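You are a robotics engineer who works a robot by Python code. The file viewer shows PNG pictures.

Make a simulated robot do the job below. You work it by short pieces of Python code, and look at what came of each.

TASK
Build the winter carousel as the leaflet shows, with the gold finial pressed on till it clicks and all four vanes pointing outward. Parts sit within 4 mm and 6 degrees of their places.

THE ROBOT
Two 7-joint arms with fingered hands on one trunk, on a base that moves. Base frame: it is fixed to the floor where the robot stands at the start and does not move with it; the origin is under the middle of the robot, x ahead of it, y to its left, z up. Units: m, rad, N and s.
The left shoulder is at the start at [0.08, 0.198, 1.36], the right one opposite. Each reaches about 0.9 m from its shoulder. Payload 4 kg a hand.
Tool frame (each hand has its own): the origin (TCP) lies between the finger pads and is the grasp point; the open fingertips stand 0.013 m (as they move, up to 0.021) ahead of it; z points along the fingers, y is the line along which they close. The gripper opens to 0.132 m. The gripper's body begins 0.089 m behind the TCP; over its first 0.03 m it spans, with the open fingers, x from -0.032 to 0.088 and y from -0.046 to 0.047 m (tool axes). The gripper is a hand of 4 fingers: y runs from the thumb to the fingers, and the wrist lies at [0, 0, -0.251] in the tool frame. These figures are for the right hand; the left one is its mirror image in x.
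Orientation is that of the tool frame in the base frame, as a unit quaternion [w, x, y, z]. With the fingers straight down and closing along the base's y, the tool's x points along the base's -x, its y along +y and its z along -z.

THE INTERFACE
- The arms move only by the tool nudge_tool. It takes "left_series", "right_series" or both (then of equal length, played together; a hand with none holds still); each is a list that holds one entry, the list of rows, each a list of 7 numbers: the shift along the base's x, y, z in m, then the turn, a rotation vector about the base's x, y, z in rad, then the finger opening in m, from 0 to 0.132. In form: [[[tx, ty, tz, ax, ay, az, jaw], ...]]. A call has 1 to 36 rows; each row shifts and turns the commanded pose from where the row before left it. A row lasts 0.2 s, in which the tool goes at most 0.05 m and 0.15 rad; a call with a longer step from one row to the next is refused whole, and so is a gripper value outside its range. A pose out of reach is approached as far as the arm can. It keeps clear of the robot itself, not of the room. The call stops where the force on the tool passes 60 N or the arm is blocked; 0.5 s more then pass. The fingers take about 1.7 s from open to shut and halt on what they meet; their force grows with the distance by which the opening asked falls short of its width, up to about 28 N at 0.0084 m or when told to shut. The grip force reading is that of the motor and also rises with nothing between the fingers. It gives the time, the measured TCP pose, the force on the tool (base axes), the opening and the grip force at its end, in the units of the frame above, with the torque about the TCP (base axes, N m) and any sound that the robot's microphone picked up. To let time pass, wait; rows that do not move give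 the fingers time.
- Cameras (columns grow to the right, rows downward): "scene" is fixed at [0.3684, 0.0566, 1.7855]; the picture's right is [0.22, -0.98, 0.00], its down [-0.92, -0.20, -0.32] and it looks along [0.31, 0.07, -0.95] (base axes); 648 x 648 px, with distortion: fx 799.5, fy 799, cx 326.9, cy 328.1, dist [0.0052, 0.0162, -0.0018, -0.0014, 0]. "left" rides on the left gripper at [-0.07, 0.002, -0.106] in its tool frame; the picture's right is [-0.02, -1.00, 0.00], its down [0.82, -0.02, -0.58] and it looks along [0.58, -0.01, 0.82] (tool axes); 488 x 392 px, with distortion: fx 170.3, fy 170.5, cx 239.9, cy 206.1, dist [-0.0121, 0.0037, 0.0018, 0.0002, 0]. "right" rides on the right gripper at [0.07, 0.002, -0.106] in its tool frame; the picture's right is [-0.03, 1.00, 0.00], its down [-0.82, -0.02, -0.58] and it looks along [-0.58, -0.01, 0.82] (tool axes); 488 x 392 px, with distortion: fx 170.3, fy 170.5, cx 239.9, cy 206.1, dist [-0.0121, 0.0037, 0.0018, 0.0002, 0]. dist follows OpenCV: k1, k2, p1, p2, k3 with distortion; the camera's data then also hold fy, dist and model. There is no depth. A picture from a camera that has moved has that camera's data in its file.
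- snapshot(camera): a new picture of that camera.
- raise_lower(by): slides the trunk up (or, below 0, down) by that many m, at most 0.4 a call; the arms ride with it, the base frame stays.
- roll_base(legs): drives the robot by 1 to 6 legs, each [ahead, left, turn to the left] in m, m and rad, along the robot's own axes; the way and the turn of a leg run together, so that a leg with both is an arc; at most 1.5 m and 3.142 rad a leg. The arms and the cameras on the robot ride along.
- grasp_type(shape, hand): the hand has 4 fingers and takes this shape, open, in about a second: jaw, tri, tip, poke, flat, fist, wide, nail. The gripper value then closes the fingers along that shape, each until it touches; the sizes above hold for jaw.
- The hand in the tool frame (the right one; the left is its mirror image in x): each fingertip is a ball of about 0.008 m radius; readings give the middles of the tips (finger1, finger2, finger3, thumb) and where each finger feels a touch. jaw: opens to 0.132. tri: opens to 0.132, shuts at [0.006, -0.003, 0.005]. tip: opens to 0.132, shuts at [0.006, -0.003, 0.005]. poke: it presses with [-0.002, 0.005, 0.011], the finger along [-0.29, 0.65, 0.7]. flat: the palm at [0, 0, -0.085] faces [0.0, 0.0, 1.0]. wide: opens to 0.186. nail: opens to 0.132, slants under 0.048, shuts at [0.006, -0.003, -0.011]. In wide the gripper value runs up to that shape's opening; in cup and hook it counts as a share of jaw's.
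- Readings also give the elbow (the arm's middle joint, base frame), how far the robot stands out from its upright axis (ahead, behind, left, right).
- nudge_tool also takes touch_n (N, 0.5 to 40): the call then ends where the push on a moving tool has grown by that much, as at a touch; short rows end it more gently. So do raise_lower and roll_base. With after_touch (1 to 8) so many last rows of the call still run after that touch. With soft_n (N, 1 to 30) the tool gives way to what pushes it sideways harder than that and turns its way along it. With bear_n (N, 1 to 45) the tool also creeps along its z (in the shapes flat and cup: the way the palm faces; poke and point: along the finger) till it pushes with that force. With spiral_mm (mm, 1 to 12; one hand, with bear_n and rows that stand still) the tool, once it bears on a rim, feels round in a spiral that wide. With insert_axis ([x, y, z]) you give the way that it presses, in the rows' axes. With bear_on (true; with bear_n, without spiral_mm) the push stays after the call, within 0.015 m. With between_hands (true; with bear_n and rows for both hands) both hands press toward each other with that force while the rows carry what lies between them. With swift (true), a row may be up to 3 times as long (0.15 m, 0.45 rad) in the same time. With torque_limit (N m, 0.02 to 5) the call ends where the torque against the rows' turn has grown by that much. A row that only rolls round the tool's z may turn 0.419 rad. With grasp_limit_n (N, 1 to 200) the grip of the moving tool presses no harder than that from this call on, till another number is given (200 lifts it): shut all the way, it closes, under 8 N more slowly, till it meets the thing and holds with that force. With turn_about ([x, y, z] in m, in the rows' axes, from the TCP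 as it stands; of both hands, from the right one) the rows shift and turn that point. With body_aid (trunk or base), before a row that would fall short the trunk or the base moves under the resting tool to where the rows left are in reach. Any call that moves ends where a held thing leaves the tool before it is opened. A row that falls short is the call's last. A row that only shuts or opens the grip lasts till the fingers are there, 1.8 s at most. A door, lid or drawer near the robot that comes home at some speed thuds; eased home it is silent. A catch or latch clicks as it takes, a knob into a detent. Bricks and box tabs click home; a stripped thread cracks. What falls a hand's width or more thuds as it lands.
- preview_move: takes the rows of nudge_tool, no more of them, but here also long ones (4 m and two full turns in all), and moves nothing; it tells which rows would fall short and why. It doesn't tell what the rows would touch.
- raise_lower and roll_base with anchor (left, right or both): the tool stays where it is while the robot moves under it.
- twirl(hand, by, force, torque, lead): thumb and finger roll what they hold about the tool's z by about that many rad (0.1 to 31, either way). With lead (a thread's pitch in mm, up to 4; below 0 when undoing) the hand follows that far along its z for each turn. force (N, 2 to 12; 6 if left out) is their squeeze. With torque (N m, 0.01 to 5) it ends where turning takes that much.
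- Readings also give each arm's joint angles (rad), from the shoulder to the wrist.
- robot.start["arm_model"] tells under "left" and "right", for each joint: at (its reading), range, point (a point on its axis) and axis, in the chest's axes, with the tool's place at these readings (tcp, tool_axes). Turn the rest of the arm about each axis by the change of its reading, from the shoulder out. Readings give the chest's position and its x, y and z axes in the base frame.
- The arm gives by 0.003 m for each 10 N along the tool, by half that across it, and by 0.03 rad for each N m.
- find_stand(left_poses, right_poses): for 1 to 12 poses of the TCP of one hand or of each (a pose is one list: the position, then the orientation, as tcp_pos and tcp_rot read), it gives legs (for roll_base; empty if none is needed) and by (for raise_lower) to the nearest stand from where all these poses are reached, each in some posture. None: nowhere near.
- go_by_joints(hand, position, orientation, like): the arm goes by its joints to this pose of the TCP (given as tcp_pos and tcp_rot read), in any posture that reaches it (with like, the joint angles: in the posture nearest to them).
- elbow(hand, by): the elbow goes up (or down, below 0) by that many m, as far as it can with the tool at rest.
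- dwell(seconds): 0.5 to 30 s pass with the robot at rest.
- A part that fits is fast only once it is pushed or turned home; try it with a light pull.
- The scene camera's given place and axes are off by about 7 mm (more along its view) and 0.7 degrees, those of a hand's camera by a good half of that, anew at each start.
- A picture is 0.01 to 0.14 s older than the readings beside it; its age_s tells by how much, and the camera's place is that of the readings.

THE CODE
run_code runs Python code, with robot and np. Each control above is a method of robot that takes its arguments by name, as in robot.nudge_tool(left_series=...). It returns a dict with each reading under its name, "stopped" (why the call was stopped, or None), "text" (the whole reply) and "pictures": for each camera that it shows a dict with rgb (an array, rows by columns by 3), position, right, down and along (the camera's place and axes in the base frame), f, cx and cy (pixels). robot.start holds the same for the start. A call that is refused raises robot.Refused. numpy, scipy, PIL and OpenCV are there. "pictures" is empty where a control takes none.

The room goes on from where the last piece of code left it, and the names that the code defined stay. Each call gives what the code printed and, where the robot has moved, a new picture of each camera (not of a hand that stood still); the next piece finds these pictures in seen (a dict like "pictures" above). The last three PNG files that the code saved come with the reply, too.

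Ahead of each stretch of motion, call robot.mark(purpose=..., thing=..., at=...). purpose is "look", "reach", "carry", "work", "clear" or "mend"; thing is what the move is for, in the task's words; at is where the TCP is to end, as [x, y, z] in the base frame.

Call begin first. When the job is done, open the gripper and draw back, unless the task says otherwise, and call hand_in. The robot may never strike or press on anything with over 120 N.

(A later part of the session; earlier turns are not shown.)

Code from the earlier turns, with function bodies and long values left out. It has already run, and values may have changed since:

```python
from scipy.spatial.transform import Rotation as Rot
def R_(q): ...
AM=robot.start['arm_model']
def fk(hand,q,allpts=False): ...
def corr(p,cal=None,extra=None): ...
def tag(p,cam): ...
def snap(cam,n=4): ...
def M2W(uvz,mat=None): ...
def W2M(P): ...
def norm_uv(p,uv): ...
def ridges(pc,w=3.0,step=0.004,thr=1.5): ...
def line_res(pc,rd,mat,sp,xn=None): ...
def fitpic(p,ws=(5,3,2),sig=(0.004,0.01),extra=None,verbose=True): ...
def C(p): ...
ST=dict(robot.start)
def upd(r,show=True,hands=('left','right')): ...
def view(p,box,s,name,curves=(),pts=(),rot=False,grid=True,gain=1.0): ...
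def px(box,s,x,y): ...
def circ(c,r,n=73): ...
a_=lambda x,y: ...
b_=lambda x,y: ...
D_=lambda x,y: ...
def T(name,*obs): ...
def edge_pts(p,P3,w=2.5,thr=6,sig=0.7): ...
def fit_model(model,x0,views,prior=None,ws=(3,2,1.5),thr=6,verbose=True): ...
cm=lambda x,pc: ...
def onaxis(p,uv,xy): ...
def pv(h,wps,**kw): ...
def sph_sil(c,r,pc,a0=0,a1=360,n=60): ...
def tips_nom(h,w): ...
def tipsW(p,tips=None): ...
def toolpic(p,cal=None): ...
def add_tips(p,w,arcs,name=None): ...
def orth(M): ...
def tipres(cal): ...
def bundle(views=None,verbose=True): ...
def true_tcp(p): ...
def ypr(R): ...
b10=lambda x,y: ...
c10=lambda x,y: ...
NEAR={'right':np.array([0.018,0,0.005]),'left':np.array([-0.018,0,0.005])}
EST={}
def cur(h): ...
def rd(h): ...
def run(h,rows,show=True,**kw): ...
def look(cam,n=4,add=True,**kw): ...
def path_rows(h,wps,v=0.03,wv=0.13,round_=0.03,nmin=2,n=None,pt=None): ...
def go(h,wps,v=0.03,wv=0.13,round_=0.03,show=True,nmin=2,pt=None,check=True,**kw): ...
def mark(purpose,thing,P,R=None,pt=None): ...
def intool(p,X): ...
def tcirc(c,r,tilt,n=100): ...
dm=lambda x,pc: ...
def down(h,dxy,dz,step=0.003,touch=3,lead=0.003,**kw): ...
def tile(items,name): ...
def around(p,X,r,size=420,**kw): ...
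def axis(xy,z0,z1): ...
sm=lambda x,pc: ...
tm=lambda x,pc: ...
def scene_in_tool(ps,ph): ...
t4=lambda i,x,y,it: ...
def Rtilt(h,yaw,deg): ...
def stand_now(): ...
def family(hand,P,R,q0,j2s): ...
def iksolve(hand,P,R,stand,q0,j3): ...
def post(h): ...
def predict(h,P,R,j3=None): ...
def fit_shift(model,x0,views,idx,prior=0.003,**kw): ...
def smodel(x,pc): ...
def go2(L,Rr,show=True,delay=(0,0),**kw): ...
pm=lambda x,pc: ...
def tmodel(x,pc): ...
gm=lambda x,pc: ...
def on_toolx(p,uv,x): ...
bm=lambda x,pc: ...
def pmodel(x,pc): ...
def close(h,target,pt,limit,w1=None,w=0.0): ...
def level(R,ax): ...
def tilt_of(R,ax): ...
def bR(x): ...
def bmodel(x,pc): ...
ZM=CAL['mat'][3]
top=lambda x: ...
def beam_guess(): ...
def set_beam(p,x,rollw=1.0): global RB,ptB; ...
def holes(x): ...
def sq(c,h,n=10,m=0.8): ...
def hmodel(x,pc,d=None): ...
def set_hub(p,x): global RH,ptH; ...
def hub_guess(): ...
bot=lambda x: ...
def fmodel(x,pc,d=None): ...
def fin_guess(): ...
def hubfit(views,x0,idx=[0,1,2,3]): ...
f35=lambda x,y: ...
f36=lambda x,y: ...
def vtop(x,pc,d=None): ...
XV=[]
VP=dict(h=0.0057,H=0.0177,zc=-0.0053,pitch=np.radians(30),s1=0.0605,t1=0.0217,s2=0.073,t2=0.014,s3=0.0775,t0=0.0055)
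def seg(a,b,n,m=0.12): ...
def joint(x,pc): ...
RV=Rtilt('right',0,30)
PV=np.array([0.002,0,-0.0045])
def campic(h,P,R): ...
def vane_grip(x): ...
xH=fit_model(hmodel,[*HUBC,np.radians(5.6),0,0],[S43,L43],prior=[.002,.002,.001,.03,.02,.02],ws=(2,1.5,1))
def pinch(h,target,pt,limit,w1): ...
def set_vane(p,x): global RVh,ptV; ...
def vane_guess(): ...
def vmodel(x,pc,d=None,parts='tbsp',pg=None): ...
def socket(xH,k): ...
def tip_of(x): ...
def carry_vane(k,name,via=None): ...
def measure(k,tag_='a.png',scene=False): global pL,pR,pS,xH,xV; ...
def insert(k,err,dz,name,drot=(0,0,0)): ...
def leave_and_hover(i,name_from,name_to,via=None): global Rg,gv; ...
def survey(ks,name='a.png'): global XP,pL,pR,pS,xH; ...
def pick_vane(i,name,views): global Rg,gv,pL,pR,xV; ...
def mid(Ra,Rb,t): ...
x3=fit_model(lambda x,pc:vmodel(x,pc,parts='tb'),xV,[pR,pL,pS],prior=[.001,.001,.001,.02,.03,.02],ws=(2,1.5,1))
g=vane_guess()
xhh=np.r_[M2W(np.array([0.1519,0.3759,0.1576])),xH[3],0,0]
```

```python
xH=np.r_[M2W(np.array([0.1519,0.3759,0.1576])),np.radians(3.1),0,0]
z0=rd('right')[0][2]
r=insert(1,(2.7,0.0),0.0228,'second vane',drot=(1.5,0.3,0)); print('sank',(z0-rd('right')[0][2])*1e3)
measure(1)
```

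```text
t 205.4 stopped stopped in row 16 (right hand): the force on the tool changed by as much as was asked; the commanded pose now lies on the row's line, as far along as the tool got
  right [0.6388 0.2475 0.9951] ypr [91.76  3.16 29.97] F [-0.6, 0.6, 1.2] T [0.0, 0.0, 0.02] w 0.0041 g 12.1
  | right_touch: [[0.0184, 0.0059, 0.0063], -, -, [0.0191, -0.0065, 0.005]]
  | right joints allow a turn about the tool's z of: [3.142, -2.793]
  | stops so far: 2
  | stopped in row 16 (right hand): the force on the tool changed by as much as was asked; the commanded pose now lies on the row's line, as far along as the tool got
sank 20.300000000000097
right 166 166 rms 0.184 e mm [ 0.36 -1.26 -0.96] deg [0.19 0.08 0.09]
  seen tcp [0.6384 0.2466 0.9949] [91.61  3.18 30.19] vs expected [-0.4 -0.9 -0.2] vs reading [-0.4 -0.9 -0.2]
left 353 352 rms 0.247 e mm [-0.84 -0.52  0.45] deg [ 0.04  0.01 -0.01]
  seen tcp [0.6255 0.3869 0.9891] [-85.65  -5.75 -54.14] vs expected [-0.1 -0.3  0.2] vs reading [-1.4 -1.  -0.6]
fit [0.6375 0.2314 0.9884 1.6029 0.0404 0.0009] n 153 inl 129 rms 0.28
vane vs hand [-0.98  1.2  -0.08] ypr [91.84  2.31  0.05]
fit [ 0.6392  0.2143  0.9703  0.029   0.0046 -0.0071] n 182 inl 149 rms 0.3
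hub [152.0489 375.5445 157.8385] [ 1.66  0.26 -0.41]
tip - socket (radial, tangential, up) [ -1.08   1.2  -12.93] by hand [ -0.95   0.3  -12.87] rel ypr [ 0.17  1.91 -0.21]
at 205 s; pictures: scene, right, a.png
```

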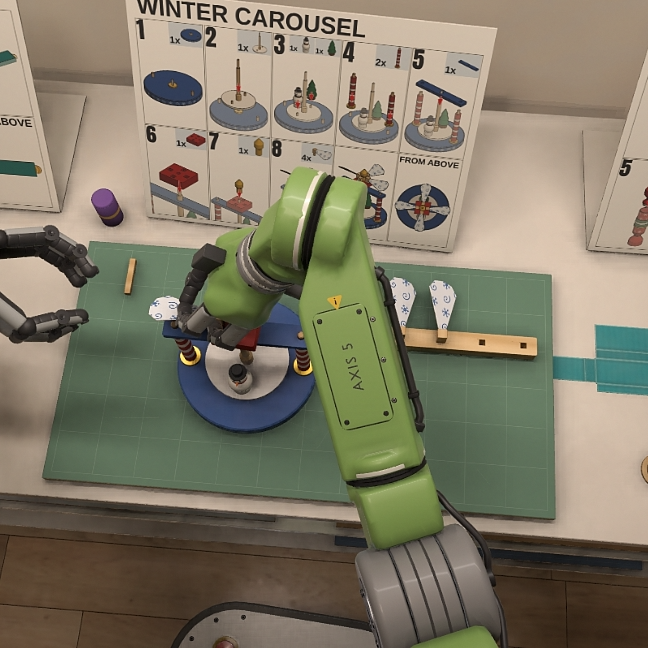

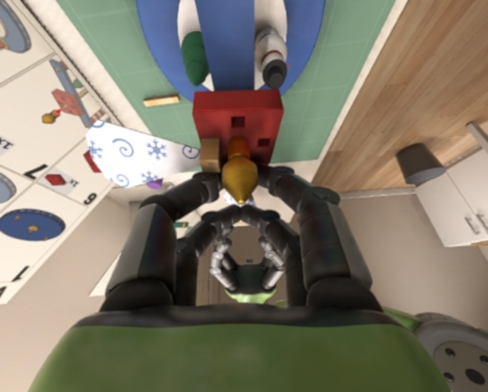

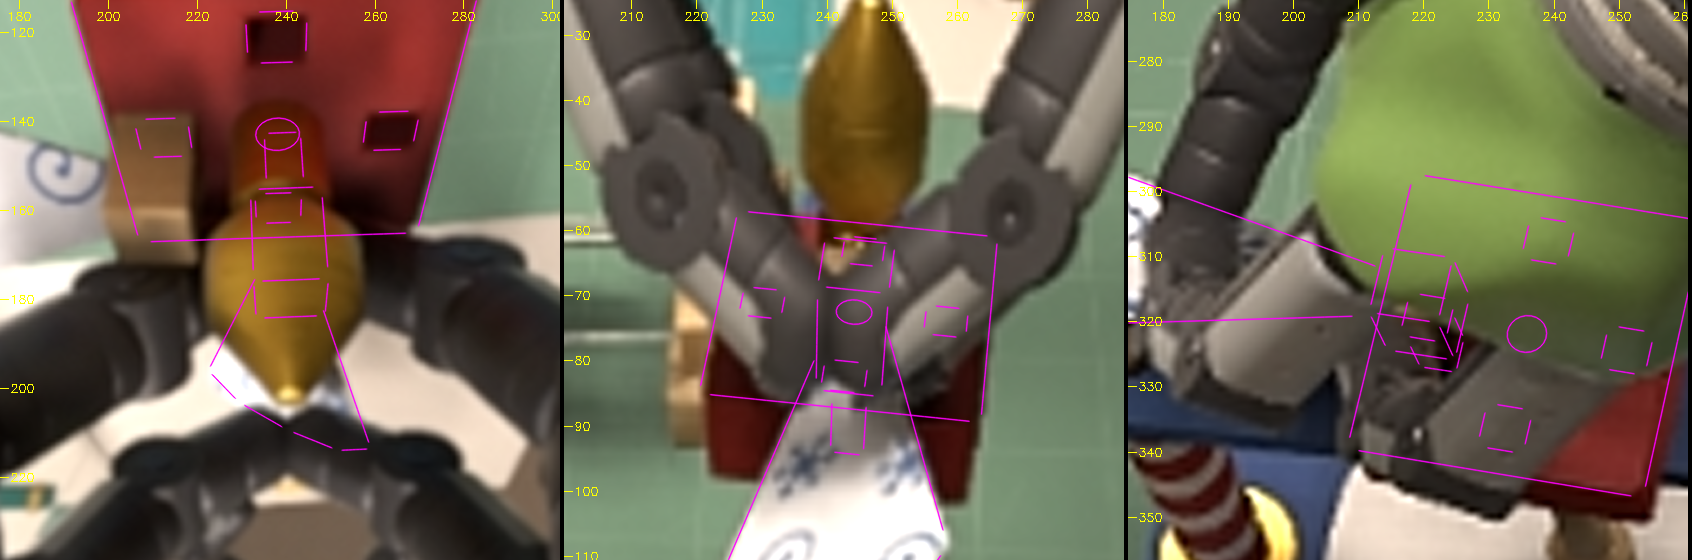

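```python
def tcp_for(k,dz):
    sp,Rs=socket(np.r_[xH[:3],np.radians(4),0,0],k); Rg_=Rs*RV; 
    Q=sp+Rs.apply(PV)+[0,0,VP['H']+dz]; return Q-Rg_.apply(NEAR['right']),Rg_
s0=stand_now(); print(s0)
for dx,dy,dh in [(0,0,0),(0.02,0.02,0),(0.035,0.02,0),(0.035,0.05,0),(0.05,0.04,0)]:
    s=(s0[0]+dx,s0[1]+dy,s0[2]+dh,s0[3]); print('stand',dx,dy,dh)
    for nm,(P,R),q0 in [('rack1',(lambda g:(g[0]-g[1].apply(NEAR['right']),g[1]))(vane_grip(XV[1])),[0,-0.16,0.68,1.29,2.73,1.57,1.0]),
                     ('right lo',tcp_for(3,0),[0,0,0.8,1.0,2.7,1.57,2.6]),('right hi',tcp_for(3,0.068),[0,0,0.8,1.0,2.7,1.57,2.6]),
                     ('front lo',tcp_for(2,0),[-0.5,0,0.8,0.8,2.8,2.2,-1.7]),('front hi',tcp_for(2,0.068),[-0.5,0,0.8,0.8,2.8,2.2,-1.7])]:
        q,e,p3=iksolve('right',P,R,s,np.array(q0),0.8); print('   ',nm,q.round(2),round(e,2),p3.round(3))
print(AM['right']['range']); print({k:v for k,v in ST.items() if 'stand' in k or 'out' in k})
```

```text
(0.1394, 0.0901, np.float64(0.0492193270831625), 1.3582)
stand 0 0 0
    rack1 [-0.13 -0.18  0.8   1.09  2.69  1.48  1.21] 0.0 [ 0.048 -0.202 -0.165]
    right lo [-0.74  0.63  0.8   0.18  1.71  2.54  2.76] 0.0 [ 0.152 -0.131 -0.135]
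    right hi [-0.74  0.66  0.93  0.14  1.41  2.86  2.42] 0.0 [ 0.155 -0.128 -0.132]
    front lo [-0.52  0.86  0.61  0.03  2.36  2.58 -2.07] 0.0 [ 0.189 -0.135 -0.109]
    front hi [-0.52  0.88  0.72  0.03  2.13  2.86 -2.28] 1.33 [ 0.191 -0.133 -0.106]
stand 0.02 0.02 0
    rack1 [-0.09 -0.26  0.8   1.19  2.7   1.51  1.15] 0.0 [ 0.035 -0.202 -0.162]
    right lo [-0.74  0.43  0.88  0.42  1.41  2.86  2.42] 0.0 [ 0.131 -0.15  -0.152]
    right hi [-0.74  0.5   1.2   0.04  1.41  2.86  2.42] 0.0 [ 0.137 -0.144 -0.148]
    front lo [-0.51  0.61  0.86  0.13  2.12  2.86 -2.3 ] 0.0 [ 0.162 -0.151 -0.138]
    front hi [-0.51  0.54  1.14  0.03  2.14  2.86 -2.27] 2.75 [ 0.154 -0.156 -0.144]
stand 0.035 0.02 0
    rack1 [-0.1  -0.31  0.8   1.25  2.69  1.52  1.15] 0.0 [ 0.027 -0.203 -0.16 ]
    right lo [-0.76  0.36  1.    0.37  1.42  2.86  2.45] 0.0 [ 0.122 -0.157 -0.157]
    right hi [-0.76  0.41  1.3   0.03  1.41  2.86  2.44] 0.37 [ 0.128 -0.151 -0.154]
    front lo [-0.53  0.52  0.99  0.1   2.12  2.86 -2.29] 0.0 [ 0.151 -0.156 -0.145]
    front hi [-0.52  0.43  1.27  0.03  2.15  2.86 -2.25] 2.97 [ 0.139 -0.163 -0.153]
stand 0.035 0.05 0
    rack1 [-0.02 -0.33  0.8   1.26  2.73  1.53  1.07] 0.0 [ 0.025 -0.199 -0.159]
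    right lo [-0.72  0.23  1.13  0.38  1.4   2.86  2.4 ] 0.0 [ 0.108 -0.172 -0.163]
    right hi [-0.72  0.29  1.44  0.03  1.39  2.86  2.39] 0.31 [ 0.114 -0.166 -0.161]
    front lo [-0.48  0.43  1.14  0.03  2.1   2.86 -2.34] 0.11 [ 0.14  -0.166 -0.153]
    front hi [-0.48  0.28  1.44  0.03  2.13  2.86 -2.29] 3.6 [ 0.12  -0.177 -0.161]
stand 0.05 0.04 0
    rack1 [-0.05 -0.37  0.8   1.32  2.71  1.54  1.09] 0.0 [ 0.018 -0.201 -0.156]
    right lo [-0.76  0.21  1.19  0.33  1.41  2.86  2.44] 0.0 [ 0.104 -0.174 -0.164]
    right hi [-0.76  0.25  1.48  0.03  1.4   2.86  2.43] 0.7 [ 0.108 -0.17  -0.163]
    front lo [-0.51  0.38  1.19  0.03  2.12  2.86 -2.31] 0.08 [ 0.133 -0.168 -0.156]
    front hi [-0.51  0.23  1.49  0.03  2.14  2.86 -2.26] 3.48 [ 0.112 -0.179 -0.163]
[[-1.8675, 1.8675], [-1.15192, 2.16421], [-0.45379, 1.65806], [0.03491, 2.56563], [-2.86234, 2.86234], [-2.86234, 2.86234], [-3.00197, 3.00197]]
{'stands out': [0.565, 0.275, 0.532, 0.286], "right joints allow a turn about the tool's z of": [3.142, -2.793], "left joints allow a turn about the tool's z of": [4.014, -2.443]}
at 205 s; pictures: none, as the robot has not moved
```

```python
def pose7(P,R): q=R.as_quat(); return [*map(float,P),float(q[3]),*map(float,q[:3])]
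rk=lambda i:(lambda g:(g[0]-g[1].apply(NEAR['right']),g[1]))(vane_grip(XV[i]))
T={'rack1':(rk(1),[0,-0.16,0.68,1.29,2.73,1.57,1.0]),'rack0':(rk(0),[0,-0.16,0.68,1.29,2.73,1.57,1.0]),
   'right lo':(tcp_for(3,0),[-.7,.3,0.8,.5,1.7,2.3,2.6]),'right hi':(tcp_for(3,0.068),[-.7,.3,0.8,.5,1.7,2.3,2.6]),
   'front lo':(tcp_for(2,0),[-0.5,.4,0.8,0.3,2.4,2.4,-1.9]),'front hi':(tcp_for(2,0.068),[-0.5,.4,0.8,0.3,2.4,2.4,-1.9])}
print(robot.find_stand(right_poses=[pose7(*v[0]) for v in T.values()])['text'])
for dx,dy,dh,dz in [(0.035,0.02,0,0.05),(0.035,0.05,0,0.05),(0.05,0.06,0,0.08),(0.06,0.08,0,0.1),(0.03,0.10,0,0.06),(0.0,0.10,0,0.04),(0.04,0.06,0.15,0.08)]:
    s=(s0[0]+dx,s0[1]+dy,s0[2]+dh,s0[3]+dz); print('stand',dx,dy,dh,dz)
    for nm,((P,R),q0) in T.items():
        q,e,p3=iksolve('right',P,R,s,np.array(q0),0.8); print('   ',nm,q.round(2),round(e,2),p3.round(3))
print(robot.start['text'][:3000])
```

```text
legs: None
by: None
stand 0.035 0.02 0 0.05
    rack1 [-0.1  -0.31  0.8   1.08  2.77  1.32  1.23] 0.0 [ 0.028 -0.203 -0.16 ]
    rack0 [-0.24 -0.29  0.8   1.06  2.7   1.32  1.38] 0.0 [ 0.032 -0.209 -0.161]
    right lo [-0.76  0.38  0.8   0.48  1.61  2.67  2.66] 0.0 [ 0.124 -0.155 -0.156]
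    right hi [-0.76  0.37  1.09  0.26  1.42  2.86  2.45] 0.0 [ 0.123 -0.156 -0.156]
    front lo [-0.53  0.52  0.8   0.22  2.29  2.67 -2.13] 0.0 [ 0.151 -0.156 -0.145]
    front hi [-0.53  0.53  1.06  0.03  2.13  2.86 -2.28] 0.32 [ 0.152 -0.156 -0.145]
stand 0.035 0.05 0 0.05
    rack1 [-0.02 -0.32  0.8   1.09  2.81  1.32  1.14] 0.0 [ 0.026 -0.199 -0.159]
    rack0 [-0.16 -0.32  0.8   1.09  2.73  1.32  1.29] 0.0 [ 0.027 -0.206 -0.16 ]
    right lo [-0.72  0.27  0.8   0.66  1.43  2.83  2.43] 0.0 [ 0.113 -0.168 -0.162]
    right hi [-0.72  0.24  1.23  0.28  1.4   2.86  2.4 ] 0.0 [ 0.108 -0.172 -0.163]
    front lo [-0.48  0.41  0.88  0.31  2.1   2.86 -2.34] 0.0 [ 0.138 -0.167 -0.154]
    front hi [-0.48  0.38  1.22  0.03  2.11  2.86 -2.33] 1.09 [ 0.135 -0.169 -0.156]
stand 0.05 0.06 0 0.08
    rack1 [ 0.01 -0.36  0.8   1.04  2.86  1.21  1.14] 0.0 [ 0.02  -0.197 -0.157]
    rack0 [-0.14 -0.36  0.8   1.04  2.78  1.21  1.31] 0.0 [ 0.02  -0.206 -0.157]
    right lo [-0.73  0.19  0.8   0.7   1.55  2.71  2.57] 0.0 [ 0.102 -0.177 -0.165]
    right hi [-0.73  0.13  1.19  0.42  1.4   2.86  2.41] 0.0 [ 0.094 -0.184 -0.167]
    front lo [-0.48  0.32  0.83  0.45  2.1   2.86 -2.34] 0.0 [ 0.125 -0.174 -0.159]
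    front hi [-0.48  0.31  1.23  0.05  2.1   2.86 -2.34] 0.0 [ 0.124 -0.174 -0.16 ]
stand 0.06 0.08 0 0.1
    rack1 [ 0.07 -0.13  0.24  1.42  2.86  1.28  1.05] 0.0 [ 0.057 -0.197 -0.166]
    rack0 [-0.09 -0.39  0.8   1.01  2.83  1.13  1.28] 0.0 [ 0.015 -0.204 -0.155]
    right lo [-0.72  0.1   0.8   0.78  1.59  2.67  2.6 ] 0.0 [ 0.092 -0.187 -0.167]
    right hi [-0.72  0.01  1.18  0.55  1.4   2.86  2.39] 0.0 [ 0.08  -0.197 -0.168]
    front lo [-0.45  0.23  0.83  0.53  2.08  2.86 -2.37] 0.0 [ 0.113 -0.182 -0.164]
    front hi [-0.45  0.19  1.28  0.12  2.08  2.86 -2.37] 0.0 [ 0.107 -0.184 -0.165]
stand 0.03 0.1 0 0.06
    rack1 [ 0.12 -0.22  0.62  1.19  2.86  1.35  0.98] 0.0 [ 0.042 -0.194 -0.164]
    rack0 [-0.02 -0.32  0.8   1.06  2.82  1.28  1.15] 0.0 [ 0.026 -0.199 -0.159]
    right lo [-0.64  0.14  0.81  0.83  1.37  2.86  2.3 ] 0.0 [ 0.098 -0.184 -0.166]
    right hi [-0.64  0.06  1.31  0.42  1.37  2.86  2.3 ] 0.0 [ 0.087 -0.192 -0.168]
    front lo [-0.39  0.29  1.01  0.27  2.05  2.86 -2.44] 0.0 [ 0.123 -0.179 -0.161]
    front hi [-0.39  0.24  1.36  0.03  2.06  2.86 -2.43] 1.43 [ 0.115 -0.183 -0.163]
stand 0.0 0.1 0 0.04
    rack1 [ 0.12 -0.19  0.79  0.98  2.86  1.34  0.98] 0.0 [ 0.046 -0.194 -0.165]
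    rack0 [-0.02 -0.22  0.8   1.    2.8   1.33  1.13] 0.0 [ 0.042 -0.199 -0.164]
    right lo [-0.61  0.25  0.8   0.74  1.41  2.8   2.32] 0.0 [ 0.113 -0.174 -0.163]
    right hi [-0.61  0.21  1.22  0.38  1.35  2.86  2.25] 0.0 [ 0.107 -0.178 -0.164]
    front lo [-0.37  0.47  0.9   0.2   2.04  2.86 -2.47] 0.0 [ 0.149 -0.171 -0.15 ]
    front hi [-0.37  0.4   1.23  0.03  2.05  2.86 -2.45] 2.14 [ 0.139 -0.175 -0.155]
stand 0.04 0.06 0.15 0.08
    rack1 [ 0.2  -0.37  0.68  1.21  2.86  1.26  1.07] 0.0 [ 0.019 -0.186 -0.157]
    rack0 [ 0.04 -0.43  0.8   1.12  2.8   1.22  1.27] 0.0 [ 0.009 -0.195 -0.153]
    right lo [-0.58  0.08  0.83  0.82  1.4   2.86  2.41] 0.0 [ 0.09  -0.19  -0.167]
    right hi [-0.58 -0.02  1.35  0.41  1.4   2.86  2.41] 0.0 [ 0.077 -0.199 -0.168]
    front lo [-0.32  0.17  1.02  0.41  2.09  2.86 -2.35] 0.0 [ 0.105 -0.189 -0.166]
    front hi [-0.32  0.16  1.41  0.03  2.09  2.86 -2.35] 0.21 [ 0.104 -0.19  -0.166]
time: 0.0
left_tcp_pos: [0.418, 0.3219, 0.9871]
left_tcp_rot: [0.0, 0.0, 1.0, 0.001]
left_ft_force: [-0.1, 0.0, 0.4]
left_wrist_torque: [-0.02, -0.03, 0.05]
left_width: 0.1318
left_gripper_force: 0.1
left_shape: jaw
left_fingertips: [[-0.0183, 0.0743, 0.0047], [0.0185, 0.0742, 0.0053], [0.018, -0.0738, 0.0056], [-0.0178, -0.0736, 0.0052]]
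left_joint angles: [0.349, -0.59, 1.534, 1.031, 1.065, -2.602, 2.286]
left_elbow: [0.1397, 0.2184, 1.1492]
right_tcp_pos: [0.314, -0.0452, 1.0191]
right_tcp_rot: [0.0, 0.0, 1.0, 0.0]
right_ft_force: [-1.2, 0.0, 0.9]
right_wrist_torque: [0.0, 0.01, 0.02]
right_width: 0.1317
right_gripper_force: 0.1
right_shape: jaw
right_fingertips: [[0.0177, 0.0744, 0.0048], [-0.0177, 0.0735, 0.0056], [-0.0181, -0.0742, 0.0042], [0.0179, -0.074, 0.0048]]
right_joint angles: [-0.576, -0.988, 1.66, 1.389, 1.847, 2.861, 0.852]
right_elbow: [0.0772, -0.2024, 1.1576]
trunk travel left (down, up): [-0.77, 0.07]
robot x, y, heading: [-0.0022, 0.0012, 0.006]
stands out: [0.513, 0.275, 0.404, 0.354]
chest position: [0.0016, -0.0002, 1.3602]
chest axes: [[1.0, 0.0, -0.0011], [0.0, 1.0, -0.0004], [0.0011, 0.0004, 1.0]]
at 205 s; pictures: scene
```

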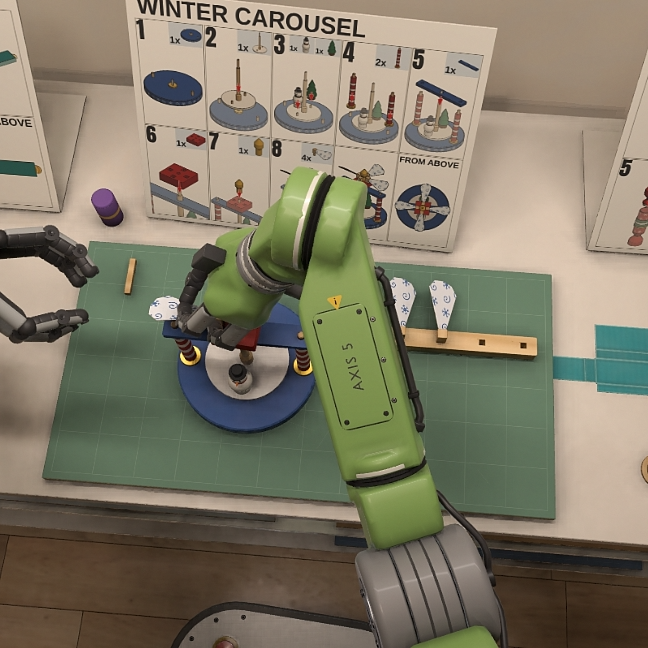

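```python
for names in (['right lo'],['right hi'],['front lo'],['front hi'],['rack1','right lo','right hi'],['rack0','front lo'],['rack0','front lo','front hi'],['rack0','rack1','right lo','right hi','front lo']):
    print(names, robot.find_stand(right_poses=[pose7(*T[n][0]) for n in names])['text'].replace('\n',' | '))
def left_of(P,R,flip=False):
    # the same pinch with the left hand (mirror image in x): same tool frame, pinching with its pair at +x
    return P,R
for names in (['right lo','right hi'],['front lo'],['front hi'],['rack1'],['rack0']):
    print('left',names, robot.find_stand(left_poses=[pose7(*T[n][0]) for n in names])['text'].replace('\n',' | '))
    print('left flipped',names, robot.find_stand(left_poses=[pose7(T[n][0][0],T[n][0][1]*Rot.from_euler('z',np.pi)) for n in names])['text'].replace('\n',' | '))
for n,(PR,_) in T.items(): print(n,PR[0],ypr(PR[1]))
print(ST.get('trunk travel left (down, up)'),ST['robot x, y, heading'])
```

```text
['right lo'] legs: [[0.0, 0.15, 0.0]] | by: 0.0
['right hi'] legs: [[0.0, 0.15, 0.0]] | by: 0.0
['front lo'] legs: [[0.0, 0.0, 0.262]] | by: 0.0
['front hi'] legs: [[0.075, -0.3, 0.0], [0.0, 0.0, 1.047]] | by: 0.0
['rack1', 'right lo', 'right hi'] legs: [[0.0, 0.15, 0.0]] | by: 0.0
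['rack0', 'front lo'] legs: [[0.0, 0.0, 0.262]] | by: 0.0
['rack0', 'front lo', 'front hi'] legs: [[0.075, -0.3, 0.0], [0.0, 0.0, 1.047]] | by: 0.0
['rack0', 'rack1', 'right lo', 'right hi', 'front lo'] legs: [[0.0, 0.075, 0.0]] | by: 0.0
left ['right lo', 'right hi'] legs: [[0.0, -0.075, 0.0]] | by: 0.0
left flipped ['right lo', 'right hi'] legs: [] | by: 0.0
left ['front lo'] legs: [[0.075, -0.375, 0.0], [0.0, 0.0, -0.262]] | by: 0.0
left flipped ['front lo'] legs: [[0.075, -0.375, 0.0], [0.0, 0.0, -0.262]] | by: 0.0
left ['front hi'] legs: [[0.075, -0.45, 0.0], [0.0, 0.0, -0.524]] | by: 0.0
left flipped ['front hi'] legs: [[0.075, -0.45, 0.0], [0.0, 0.0, -0.524]] | by: 0.0
left ['rack1'] legs: [] | by: -0.2
left flipped ['rack1'] legs: [] | by: -0.2
left ['rack0'] legs: [] | by: -0.2
left flipped ['rack0'] legs: [] | by: -0.2
rack1 [ 0.7337 -0.0148  0.8561] [  7.88 -25.85   3.82]
rack0 [0.7272 0.0367 0.856 ] [  7.98 -25.84   3.74]
right lo [0.6414 0.1823 0.9964] [-86.53  -2.   -29.94]
right hi [0.6414 0.1823 1.0644] [-86.53  -2.   -29.94]
front lo [0.6072 0.2121 0.9964] [-175.38   29.92   -2.31]
front hi [0.6072 0.2121 1.0644] [-175.38   29.92   -2.31]
[-0.768, 0.072] [0.1408, 0.0887, 0.05]
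at 205 s; pictures: scene
```

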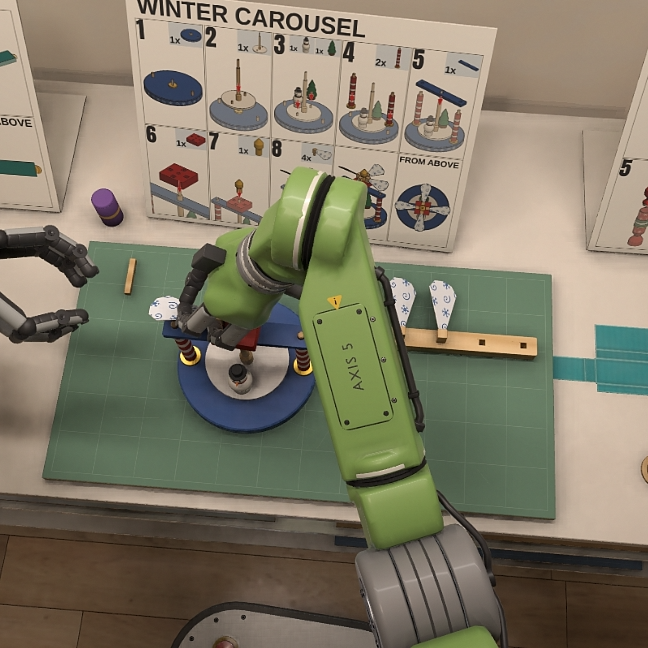

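```python
from scipy.optimize import minimize
rg=np.array(AM['right']['range'])
def margin(P,R,s,q0,ymax=-0.18):
    x,y,h,z=s; Rz=Rot.from_euler('z',h).as_matrix(); Pc=Rz.T@(np.array(P)-[x,y,z]); Rt=Rz.T@R.as_matrix()
    def eq(v):
        p,r=fk('right',v[:7]); return np.r_[(p-Pc)*10,Rot.from_matrix(r@Rt.T).as_rotvec()]
    def iq(v):
        q=v[:7]; p3=fk('right',q,True)[2][2]
        return np.r_[q-rg[:,0]-v[7],rg[:,1]-q-v[7],(ymax-p3[1])*10-v[7]*0.0]
    q,e,p3=iksolve('right',P,R,s,np.array(q0),0.9)
    o=minimize(lambda v:-v[7],np.r_[q,0],constraints=[{'type':'eq','fun':eq},{'type':'ineq','fun':iq}],method='SLSQP',options={'maxiter':40})
    ok=np.abs(eq(o.x)).max()<2e-3 and iq(o.x).min()>-2e-3
    return (o.x[7] if ok else -9),o.x[:7],fk('right',o.x[:7],True)[2][2]
T['front mid']=(tcp_for(2,0.035),T['front lo'][1]); T['right mid']=(tcp_for(3,0.04),T['right lo'][1])
import time; t0=time.time()
for dx,dy,dh in [(0.0,0.08,0.0),(0.0,0.08,0.1),(0.0,0.05,0.2),(0.02,0.08,0.1),(0.035,0.09,0),(0.035,0.07,0.08),(0.035,0.05,0.15),(0.035,0.0,0.25),(0.05,0.08,0.05),(0.05,0.05,0.12),(0.05,0.0,0.25),(0.05,-0.05,0.35)]:
    s=(s0[0]+dx,s0[1]+dy,s0[2]+dh,s0[3]+0.065); out=[]
    for nm in ('rack1','rack0','right mid','front lo','front mid'):
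        (P,R),q0=T[nm]; m,q,p3=margin(P,R,s,q0); out.append('%s %.2f (%.3f,%.3f)'%(nm,m,p3[0],p3[1]))
    print(dx,dy,dh,' | '.join(out))
print(time.time()-t0)
```

```text
0.0 0.08 0.0 rack1 0.05 (0.123,-0.201) | rack0 0.11 (0.121,-0.195) | right mid -9.00 (0.114,-0.172) | front lo -9.00 (0.157,-0.165) | front mid -9.00 (0.155,-0.166)
0.0 0.08 0.1 rack1 0.05 (0.113,-0.205) | rack0 0.11 (0.111,-0.200) | right mid 0.28 (0.099,-0.186) | front lo -9.00 (0.139,-0.179) | front mid -9.00 (0.137,-0.180)
0.0 0.05 0.2 rack1 0.07 (0.104,-0.204) | rack0 0.14 (0.103,-0.200) | right mid 0.25 (0.098,-0.187) | front lo 0.17 (0.134,-0.184) | front mid 0.06 (0.133,-0.184)
0.02 0.08 0.1 rack1 0.05 (0.103,-0.203) | rack0 0.12 (0.101,-0.199) | right mid 0.26 (0.086,-0.194) | front lo 0.15 (0.123,-0.184) | front mid 0.04 (0.123,-0.184)
0.035 0.09 0 rack1 0.05 (0.105,-0.200) | rack0 0.12 (0.103,-0.197) | right mid 0.27 (0.087,-0.191) | front lo -9.00 (0.123,-0.178) | front mid -9.00 (0.122,-0.179)
0.035 0.07 0.08 rack1 0.07 (0.098,-0.201) | rack0 0.14 (0.096,-0.198) | right mid 0.25 (0.085,-0.193) | front lo 0.16 (0.118,-0.183) | front mid 0.05 (0.118,-0.183)
0.035 0.05 0.15 rack1 0.09 (0.091,-0.200) | rack0 0.16 (0.091,-0.198) | right mid 0.22 (0.085,-0.194) | front lo 0.16 (0.113,-0.186) | front mid 0.06 (0.113,-0.186)
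0.035 0.0 0.25 rack1 0.14 (0.085,-0.199) | rack0 0.22 (0.087,-0.198) | right mid 0.19 (0.099,-0.185) | front lo 0.20 (0.118,-0.185) | front mid 0.09 (0.118,-0.185)
0.05 0.08 0.05 rack1 0.06 (0.093,-0.200) | rack0 0.13 (0.091,-0.198) | right mid 0.24 (0.076,-0.200) | front lo 0.15 (0.106,-0.186) | front mid 0.04 (0.107,-0.186)
0.05 0.05 0.12 rack1 0.09 (0.087,-0.199) | rack0 0.17 (0.087,-0.198) | right mid 0.21 (0.082,-0.196) | front lo 0.17 (0.106,-0.187) | front mid 0.06 (0.106,-0.187)
0.05 0.0 0.25 rack1 0.15 (0.077,-0.198) | rack0 0.23 (0.080,-0.198) | right mid 0.17 (0.091,-0.190) | front lo 0.20 (0.106,-0.189) | front mid 0.09 (0.106,-0.189)
0.05 -0.05 0.35 rack1 0.21 (0.074,-0.197) | rack0 0.29 (0.075,-0.198) | right mid 0.11 (0.107,-0.180) | front lo 0.23 (0.116,-0.186) | front mid 0.13 (0.115,-0.187)
27.188966512680054
at 205 s; pictures: none, as the robot has not moved
```

```python
P,R=cur('right'); mark('clear','second vane',P+[0,0,0.065])
r=run('right',[[0,0,0,0,0,0,0.019],[0,0,0,0,0,0,0.019]],show=False); print('opened',r['right_width'],r['stopped'],r['right_fingertips'],r.get('right_touch'))
assert r['right_width']>0.016 and not r['stopped']
r=upd(robot.raise_lower(by=0.065,anchor='left')); EST.clear(); post('right'); post('left'); print(stand_now())
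survey([0,1])
```

```text
opened 0.0188 None [[0.0177, 0.0121, 0.0028], [-0.0176, 0.0112, 0.003], [-0.0183, -0.0106, 0.003], [0.018, -0.0152, 0.0045]] None
t 209.7 stopped None
  left [0.6264 0.3864 0.9883] ypr [-85.63  -5.52 -54.26] F [-0.2, -0.4, 0.2] T [-0.02, -0.04, 0.01] w 0.0368 g 0.0
  right [0.6388 0.2463 1.0254] ypr [91.62  3.04 30.05] F [0.1, 0.9, 0.1] T [-0.01, 0.02, -0.02] w 0.0196 g 0.0
  | right hand out of reach, approached as far as the arm can: row 1
  | stops so far: 2
  q [-0.44   0.159  0.817  1.042  2.85   2.22  -0.18 ] upper-arm end [ 0.103 -0.187 -0.166]
  q [ 0.6    0.112  1.026  0.443  1.993 -2.658  0.796] upper-arm end [ 0.094  0.208 -0.167]
(0.1402, 0.091, np.float64(0.0492193270831625), 1.3743)
right 135 135 rms 0.159 e mm [ 0.33  0.18 -0.65] deg [0.11 0.03 0.09]
  seen tcp [0.6377 0.2462 1.026 ] [91.57  3.23 30.2 ] vs expected [-1.1 -0.1  0.6] vs reading [-1.1 -0.1  0.6]
left 388 387 rms 0.25 e mm [-0.55  0.18  0.63] deg [-0.02  0.05 -0.03]
  seen tcp [0.6259 0.3869 0.9877] [-85.62  -5.72 -54.19] vs expected [-0.5  0.5 -0.6] vs reading [-0.5  0.5 -0.6]
fit [ 0.6391  0.215   0.97    0.0286  0.0093 -0.0162] n 192 inl 169 rms 0.27
hub [152.0111 376.2442 157.5722] [ 1.64  0.53 -0.93]
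 vane 0 block foot - socket [ 0.39 -0.58  1.24] rel ypr [-0.93  4.29  0.1 ]
 vane 1 block foot - socket [ 0.46 -0.29  0.98] rel ypr [-1.06  3.93  0.56]
at 210 s; pictures: scene, right, a.png
```

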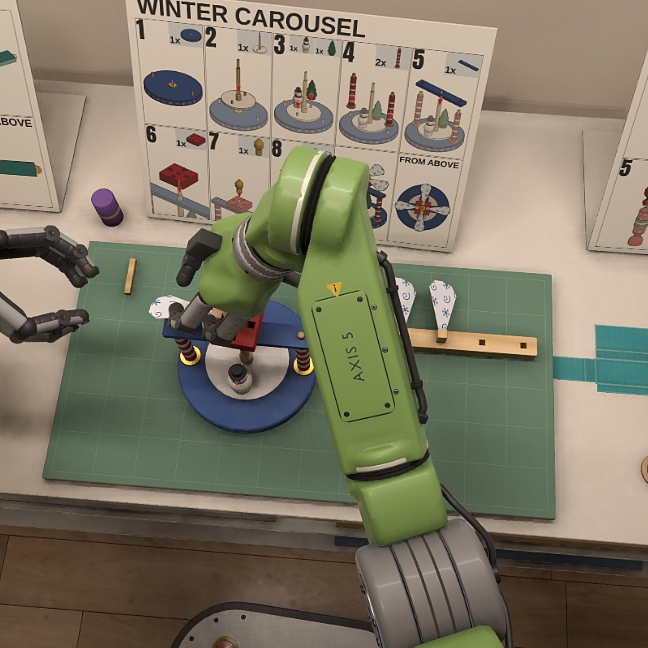

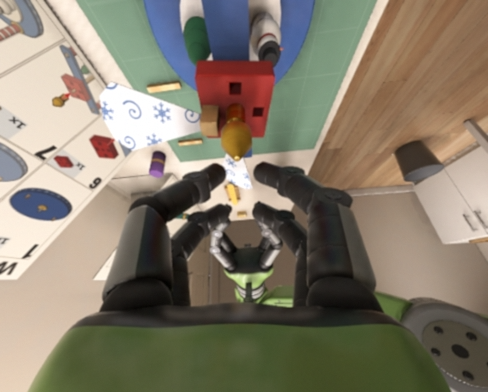

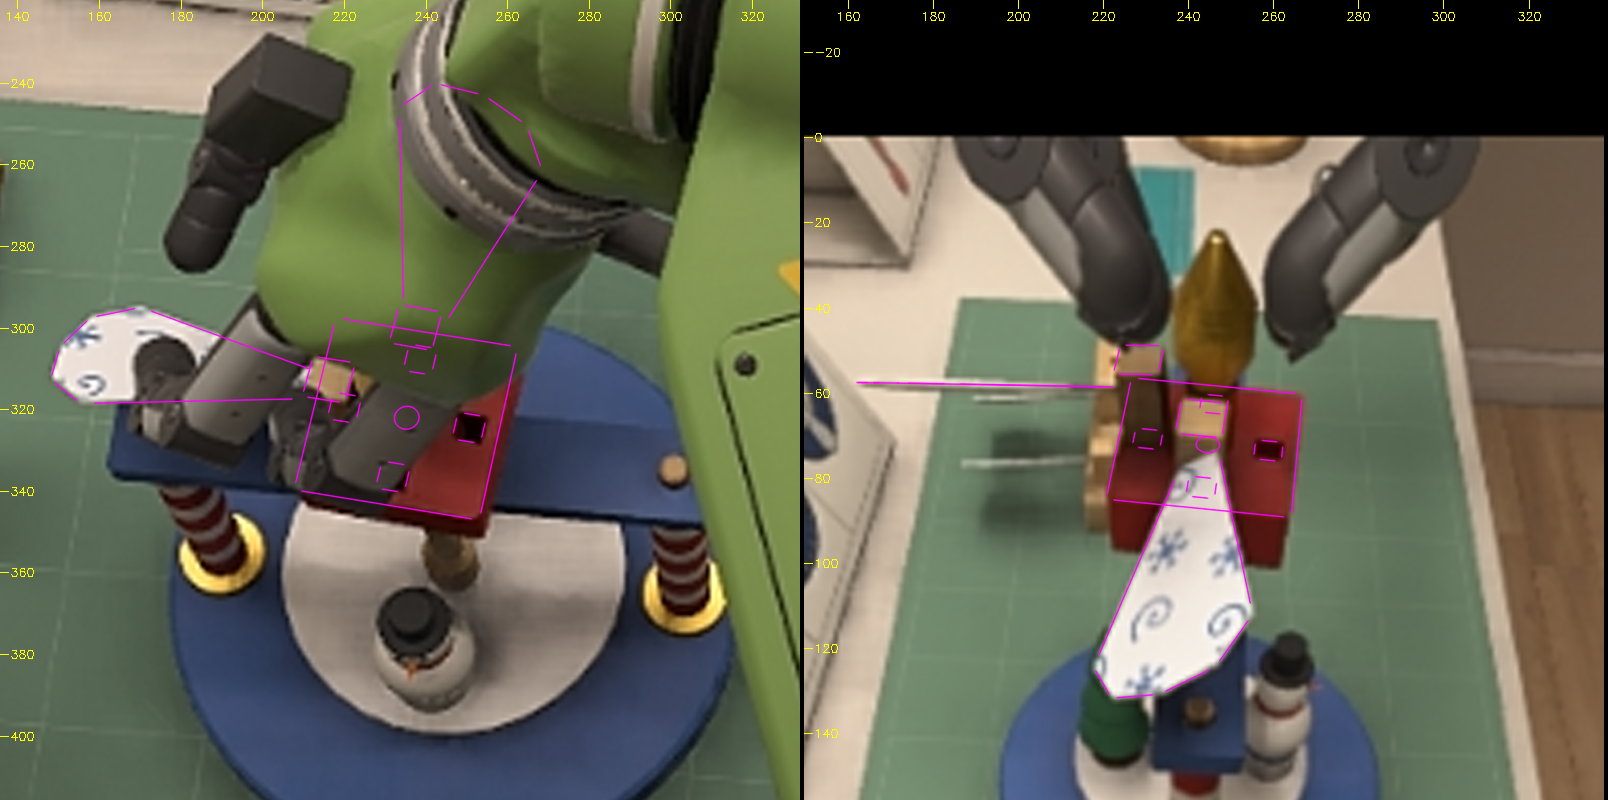

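```python
print(r['text']); print(ST['chest position'], ST.get('trunk travel left (down, up)'))
P,R=cur('right')
for dz in (0.02,0.04):
    print(robot.preview_move(right_series=[[[0,0,dz/2,0,0,0,0.019]]*2])['text'])
```

```text
time: 209.7
left_tcp_pos: [0.6264, 0.3864, 0.9883]
left_tcp_rot: [0.341, 0.588, 0.667, -0.305]
left_ft_force: [-0.2, -0.4, 0.2]
left_wrist_torque: [-0.02, -0.04, 0.01]
left_width: 0.0368
left_gripper_force: 0.0
left_shape: jaw
left_fingertips: [[-0.0182, 0.0259, 0.0047], [0.0175, 0.0253, 0.0048], [0.019, -0.0261, 0.0051], [-0.0181, -0.0266, 0.0048]]
left_joint angles: [0.6, 0.112, 1.026, 0.443, 1.993, -2.658, 0.796]
left_elbow: [0.3574, 0.402, 1.169]
right_tcp_pos: [0.6388, 0.2463, 1.0254]
right_tcp_rot: [-0.168, 0.697, -0.668, -0.199]
right_ft_force: [0.1, 0.9, 0.1]
right_wrist_torque: [-0.01, 0.02, -0.02]
right_width: 0.0196
right_gripper_force: 0.0
right_shape: tri
right_fingertips: [[0.018, 0.0183, 0.0047], [-0.0184, 0.0174, 0.0048], [-0.0187, -0.0171, 0.0049], [0.0178, -0.0181, 0.0047]]
right_joint angles: [-0.44, 0.159, 0.817, 1.042, 2.85, 2.22, -0.18]
right_elbow: [0.3908, -0.0151, 1.1429]
right hand out of reach, approached as far as the arm can: row 1
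trunk travel left (down, up): [-0.784, 0.056]
robot x, y, heading: [0.1408, 0.0887, 0.05]
stands out: [0.568, 0.275, 0.531, 0.286]
chest position: [0.1402, 0.091, 1.3743]
chest axes: [[0.9988, 0.0492, -0.0025], [-0.0492, 0.9988, -0.0013], [0.0024, 0.0014, 1.0]]
stops so far: 2
[0.1402, 0.091, 1.3743] [-0.784, 0.056]
every row is in reach
right fingertips at the last pose, as now bent (base frame): [[0.619, 0.232, 1.032], [0.619, 0.263, 1.05], [0.653, 0.265, 1.049], [0.655, 0.234, 1.031]]
every row is in reach
right fingertips at the last pose, as now bent (base frame): [[0.619, 0.232, 1.052], [0.619, 0.263, 1.07], [0.653, 0.265, 1.069], [0.655, 0.234, 1.051]]
at 210 s; pictures: scene
```

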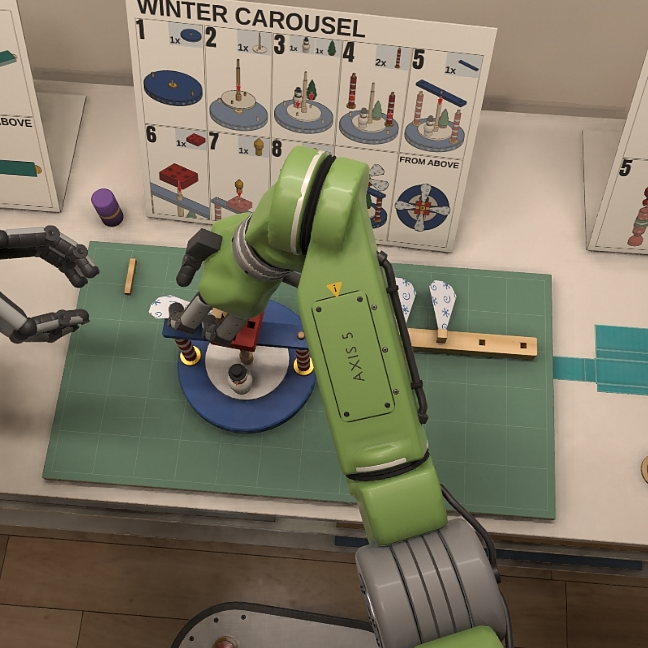

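```python
PL,RL=cur('left'); qL=np.array(ST['left_joint angles']); print(AM['left']['range'])
for dx,dy,dh,dz in [(0,0,0,0.016),(0,0,0,0.035),(0,0,0,0.065),(0.035,0.05,0.15,0.016),(0.035,0.05,0.15,0.065),(0.035,0.02,0.22,0.016),(0.035,0.02,0.22,0.065)]:
    s=(s0[0]+dx,s0[1]+dy,s0[2]+dh,s0[3]+dz)
    for j3 in (1.0,0.6):
        q,e,p3=iksolve('left',PL,RL,s,qL,j3); print(dx,dy,dh,dz,q.round(2),round(e,2),p3.round(3))
for dx,dy,dh,dz in [(0.035,0.05,0.15,0.016),(0.035,0.05,0.15,0.04),(0.035,0.0,0.3,0.016),(0.035,-0.05,0.45,0.016),(0.035,-0.1,0.55,0.016)]:
    s=(s0[0]+dx,s0[1]+dy,s0[2]+dh,s0[3]+dz); out=[]
    for nm in ('rack1','rack0','right mid','front lo','front mid'):
        (P,R),q0=T[nm]; m,q,p3=margin(P,R,s,q0); out.append('%s %.2f (%.3f,%.3f)'%(nm,m,p3[0],p3[1]))
    print(dx,dy,dh,dz,' | '.join(out))
```

```text
[[-1.8675, 1.8675], [-1.15192, 2.16421], [-0.45379, 1.65806], [0.03491, 2.56563], [-2.86234, 2.86234], [-2.86234, 2.86234], [-3.00197, 3.00197]]
0 0 0 0.016 [ 0.6   0.12  1.    0.45  1.99 -2.66  0.79] 0.0 [ 0.096  0.209 -0.166]
0 0 0 0.016 [ 0.6   0.18  0.74  0.76  2.22 -2.86  1.07] 0.0 [ 0.104  0.214 -0.165]
0 0 0 0.035 [ 0.6   0.14  1.    0.36  1.88 -2.55  0.64] 0.0 [ 0.098  0.21  -0.166]
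0 0 0 0.035 [ 0.6   0.23  0.6   0.83  2.16 -2.81  1.  ] 0.0 [ 0.11   0.219 -0.163]
0 0 0 0.065 [ 0.6   0.19  1.    0.18  1.71 -2.37  0.4 ] 0.0 [ 0.105  0.215 -0.165]
0 0 0 0.065 [ 0.6   0.24  0.6   0.71  1.95 -2.62  0.74] 0.0 [ 0.111  0.22  -0.163]
0.035 0.05 0.15 0.016 [ 0.36 -0.05  1.    0.72  2.01 -2.62  0.91] 0.0 [ 0.071  0.194 -0.167]
0.035 0.05 0.15 0.016 [ 0.36  0.1   0.6   1.1   2.24 -2.82  1.2 ] 0.0 [ 0.094  0.203 -0.167]
0.035 0.05 0.15 0.065 [ 0.36 -0.03  1.    0.53  1.79 -2.39  0.59] 0.0 [ 0.075  0.196 -0.168]
0.035 0.05 0.15 0.065 [ 0.36  0.09  0.6   0.95  1.96 -2.56  0.83] 0.0 [ 0.093  0.202 -0.167]
0.035 0.02 0.22 0.016 [ 0.32  0.08  1.    0.53  1.95 -2.58  0.8 ] 0.0 [ 0.091  0.201 -0.167]
0.035 0.02 0.22 0.016 [ 0.32  0.19  0.6   0.95  2.2  -2.81  1.12] 0.0 [ 0.109  0.207 -0.164]
0.035 0.02 0.22 0.065 [ 0.32  0.13  1.    0.28  1.72 -2.33  0.46] 0.0 [ 0.099  0.204 -0.166]
0.035 0.02 0.22 0.065 [ 0.32  0.2   0.6   0.78  1.91 -2.54  0.74] 0.0 [ 0.11   0.208 -0.164]
0.035 0.05 0.15 0.016 rack1 0.17 (0.093,-0.200) | rack0 0.24 (0.093,-0.198) | right mid 0.09 (0.089,-0.191) | front lo 0.01 (0.114,-0.186) | front mid -0.12 (0.120,-0.184)
0.035 0.05 0.15 0.04 rack1 0.13 (0.092,-0.200) | rack0 0.20 (0.091,-0.198) | right mid 0.16 (0.086,-0.193) | front lo 0.09 (0.113,-0.186) | front mid -0.03 (0.116,-0.185)
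0.035 0.0 0.3 0.016 rack1 0.22 (0.082,-0.199) | rack0 0.29 (0.080,-0.198) | right mid 0.03 (0.095,-0.189) | front lo 0.04 (0.109,-0.190) | front mid -0.08 (0.115,-0.188)
0.035 -0.05 0.45 0.016 rack1 0.26 (0.072,-0.196) | rack0 0.35 (0.070,-0.197) | right mid -0.01 (0.104,-0.186) | front lo 0.07 (0.108,-0.193) | front mid -0.04 (0.113,-0.192)
0.035 -0.1 0.55 0.016 rack1 0.32 (0.066,-0.195) | rack0 0.40 (0.066,-0.197) | right mid -0.13 (0.121,-0.180) | front lo 0.12 (0.119,-0.192) | front mid 0.01 (0.123,-0.192)
at 210 s; pictures: none, as the robot has not moved
```

```python
P,R=cur('right'); q=np.array(ST['right_joint angles'])
for dx,dy,dh,dz in [(0,0,0,0.066),(0.035,0.04,0.18,0.066)]:
    s=(s0[0]+dx,s0[1]+dy,s0[2]+dh,s0[3]+dz)
    print(margin(P+[0,0,0.05],R,s,q)); (Pr,Rr),q0=T['rack1']; print(margin(Pr+[0,0,0.06],Rr,s,q0))
s=(s0[0]+0.035,s0[1]+0.04,s0[2]+0.18,s0[3]+0.066)
for nm in ('rack1','rack0','right lo','right mid','right hi','front lo','front mid'):
    (P_,R_t),q0=T[nm]; m,q_,p3=margin(P_,R_t,s,q0); print(nm,round(m,2),q_.round(2),p3.round(3))
```

```text
(np.float64(0.05062032783899702), array([-0.4362,  0.2565,  0.606 ,  1.2001,  2.8117,  2.2937, -0.2052]), array([ 0.1173, -0.18  , -0.1623]))
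(np.float64(0.23459000805020214), array([-0.1348,  0.2949, -0.2115,  1.7422,  2.6277,  1.6406,  1.1398]), array([ 0.1271, -0.1914, -0.1606]))
(np.float64(0.2475251175468159), array([-0.2045,  0.0342,  0.5456,  1.6437,  2.6148,  2.6148, -0.399 ]), array([ 0.0843, -0.1968, -0.1677]))
(np.float64(0.19900402782931254), array([ 0.1842,  0.0772, -0.2115,  2.0053,  2.6633,  1.702 ,  0.9782]), array([ 0.0915, -0.2003, -0.1673]))
rack1 0.1 [ 0.18  0.06 -0.21  1.83  2.77  1.45  1.07] [ 0.089 -0.2   -0.168]
rack0 0.17 [ 0.03  0.06 -0.21  1.82  2.69  1.45  1.24] [ 0.089 -0.198 -0.168]
right lo 0.27 [-0.58  0.06  1.15  0.42  1.67  2.59  2.73] [ 0.088 -0.192 -0.167]
right mid 0.22 [-0.58  0.05  1.35  0.25  1.62  2.64  2.67] [ 0.086 -0.193 -0.168]
right hi 0.14 [-0.58  0.06  1.45  0.18  1.55  2.72  2.59] [ 0.087 -0.192 -0.168]
front lo 0.17 [-0.32  0.21  1.13  0.21  2.26  2.69 -2.18] [ 0.112 -0.187 -0.164]
front mid 0.07 [-0.32  0.21  1.27  0.1   2.17  2.8  -2.26] [ 0.112 -0.187 -0.164]
at 210 s; pictures: none, as the robot has not moved
```

```python
P,R=cur('right'); mark('clear','second vane',P+[0,0,0.05])
r=upd(robot.raise_lower(by=0.05)); EST.clear(); post('right'); post('left'); print(stand_now(),ST['trunk travel left (down, up)'])
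assert not r['stopped'] and rd('right')[0][2]>1.06
gv,Rg=vane_grip(XV[1]); mark('reach','third vane',gv+[0,0,0.028],Rg,NEAR['right'])
r=upd(robot.roll_base(legs=[[0.03,0.04,0.18]],anchor='both')); EST.clear(); post('right'); post('left'); print(stand_now(),ST['trunk travel left (down, up)'])
pR=look('right'); pL=look('left',add=False)
```

```text
t 210.9 stopped None
  left [0.6262 0.3872 1.0366] ypr [-85.51  -5.67 -54.18] F [-0.3, -0.7, 0.3] T [0.0, 0.0, -0.04] w 0.0368 g 0.0
  right [0.6388 0.247  1.0742] ypr [91.6   3.11 29.98] F [-0.2, -0.1, -0.4] T [0.01, 0.0, -0.03] w 0.0196 g 0.2
  | stops so far: 2
  q [-0.438  0.159  0.822  1.037  2.852  2.218 -0.18 ] upper-arm end [ 0.103 -0.187 -0.166]
  q [ 0.6    0.11   1.03   0.442  1.995 -2.658  0.798] upper-arm end [ 0.094  0.207 -0.167]
(0.1422, 0.0907, np.float64(0.0492193270831625), 1.4234) [-0.834, 0.006]
t 213.3 stopped None
  left [0.6249 0.3878 1.0378] ypr [-85.25  -6.06 -53.9 ] F [0.3, -0.1, 0.6] T [0.02, 0.01, -0.01] w 0.0368 g 0.1
  right [0.6366 0.2484 1.0748] ypr [91.93  3.12 30.05] F [0.6, 0.3, 0.4] T [0.02, -0.02, 0.01] w 0.0196 g 0.1
  | stops so far: 2
  q [-0.188 -0.183  0.998  1.288  2.752  2.405 -0.323] upper-arm end [ 0.049 -0.204 -0.165]
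  q [ 0.314  0.002  1.08   0.534  1.906 -2.508  0.78 ] upper-arm end [ 0.079  0.197 -0.168]
(0.164, 0.1344, np.float64(0.2316632572446895), 1.4242) [-0.833, 0.007]
right 194 194 rms 0.193 e mm [-0.35 -1.38 -1.1 ] deg [ 0.02  0.07 -0.01]
  seen tcp [0.6359 0.2468 1.0763] [91.94  3.19 30.06] vs expected [-0.7 -1.6  1.5] vs reading [-0.7 -1.6  1.5]
left 411 409 rms 0.254 e mm [ 0.04 -0.9   0.05] deg [-0.04 -0.1   0.07]
  seen tcp [0.6241 0.388  1.0387] [-85.28  -6.01 -53.89] vs expected [-0.8  0.2  0.9] vs reading [-0.8  0.2  0.9]
at 213 s; pictures: scene, right, left
```

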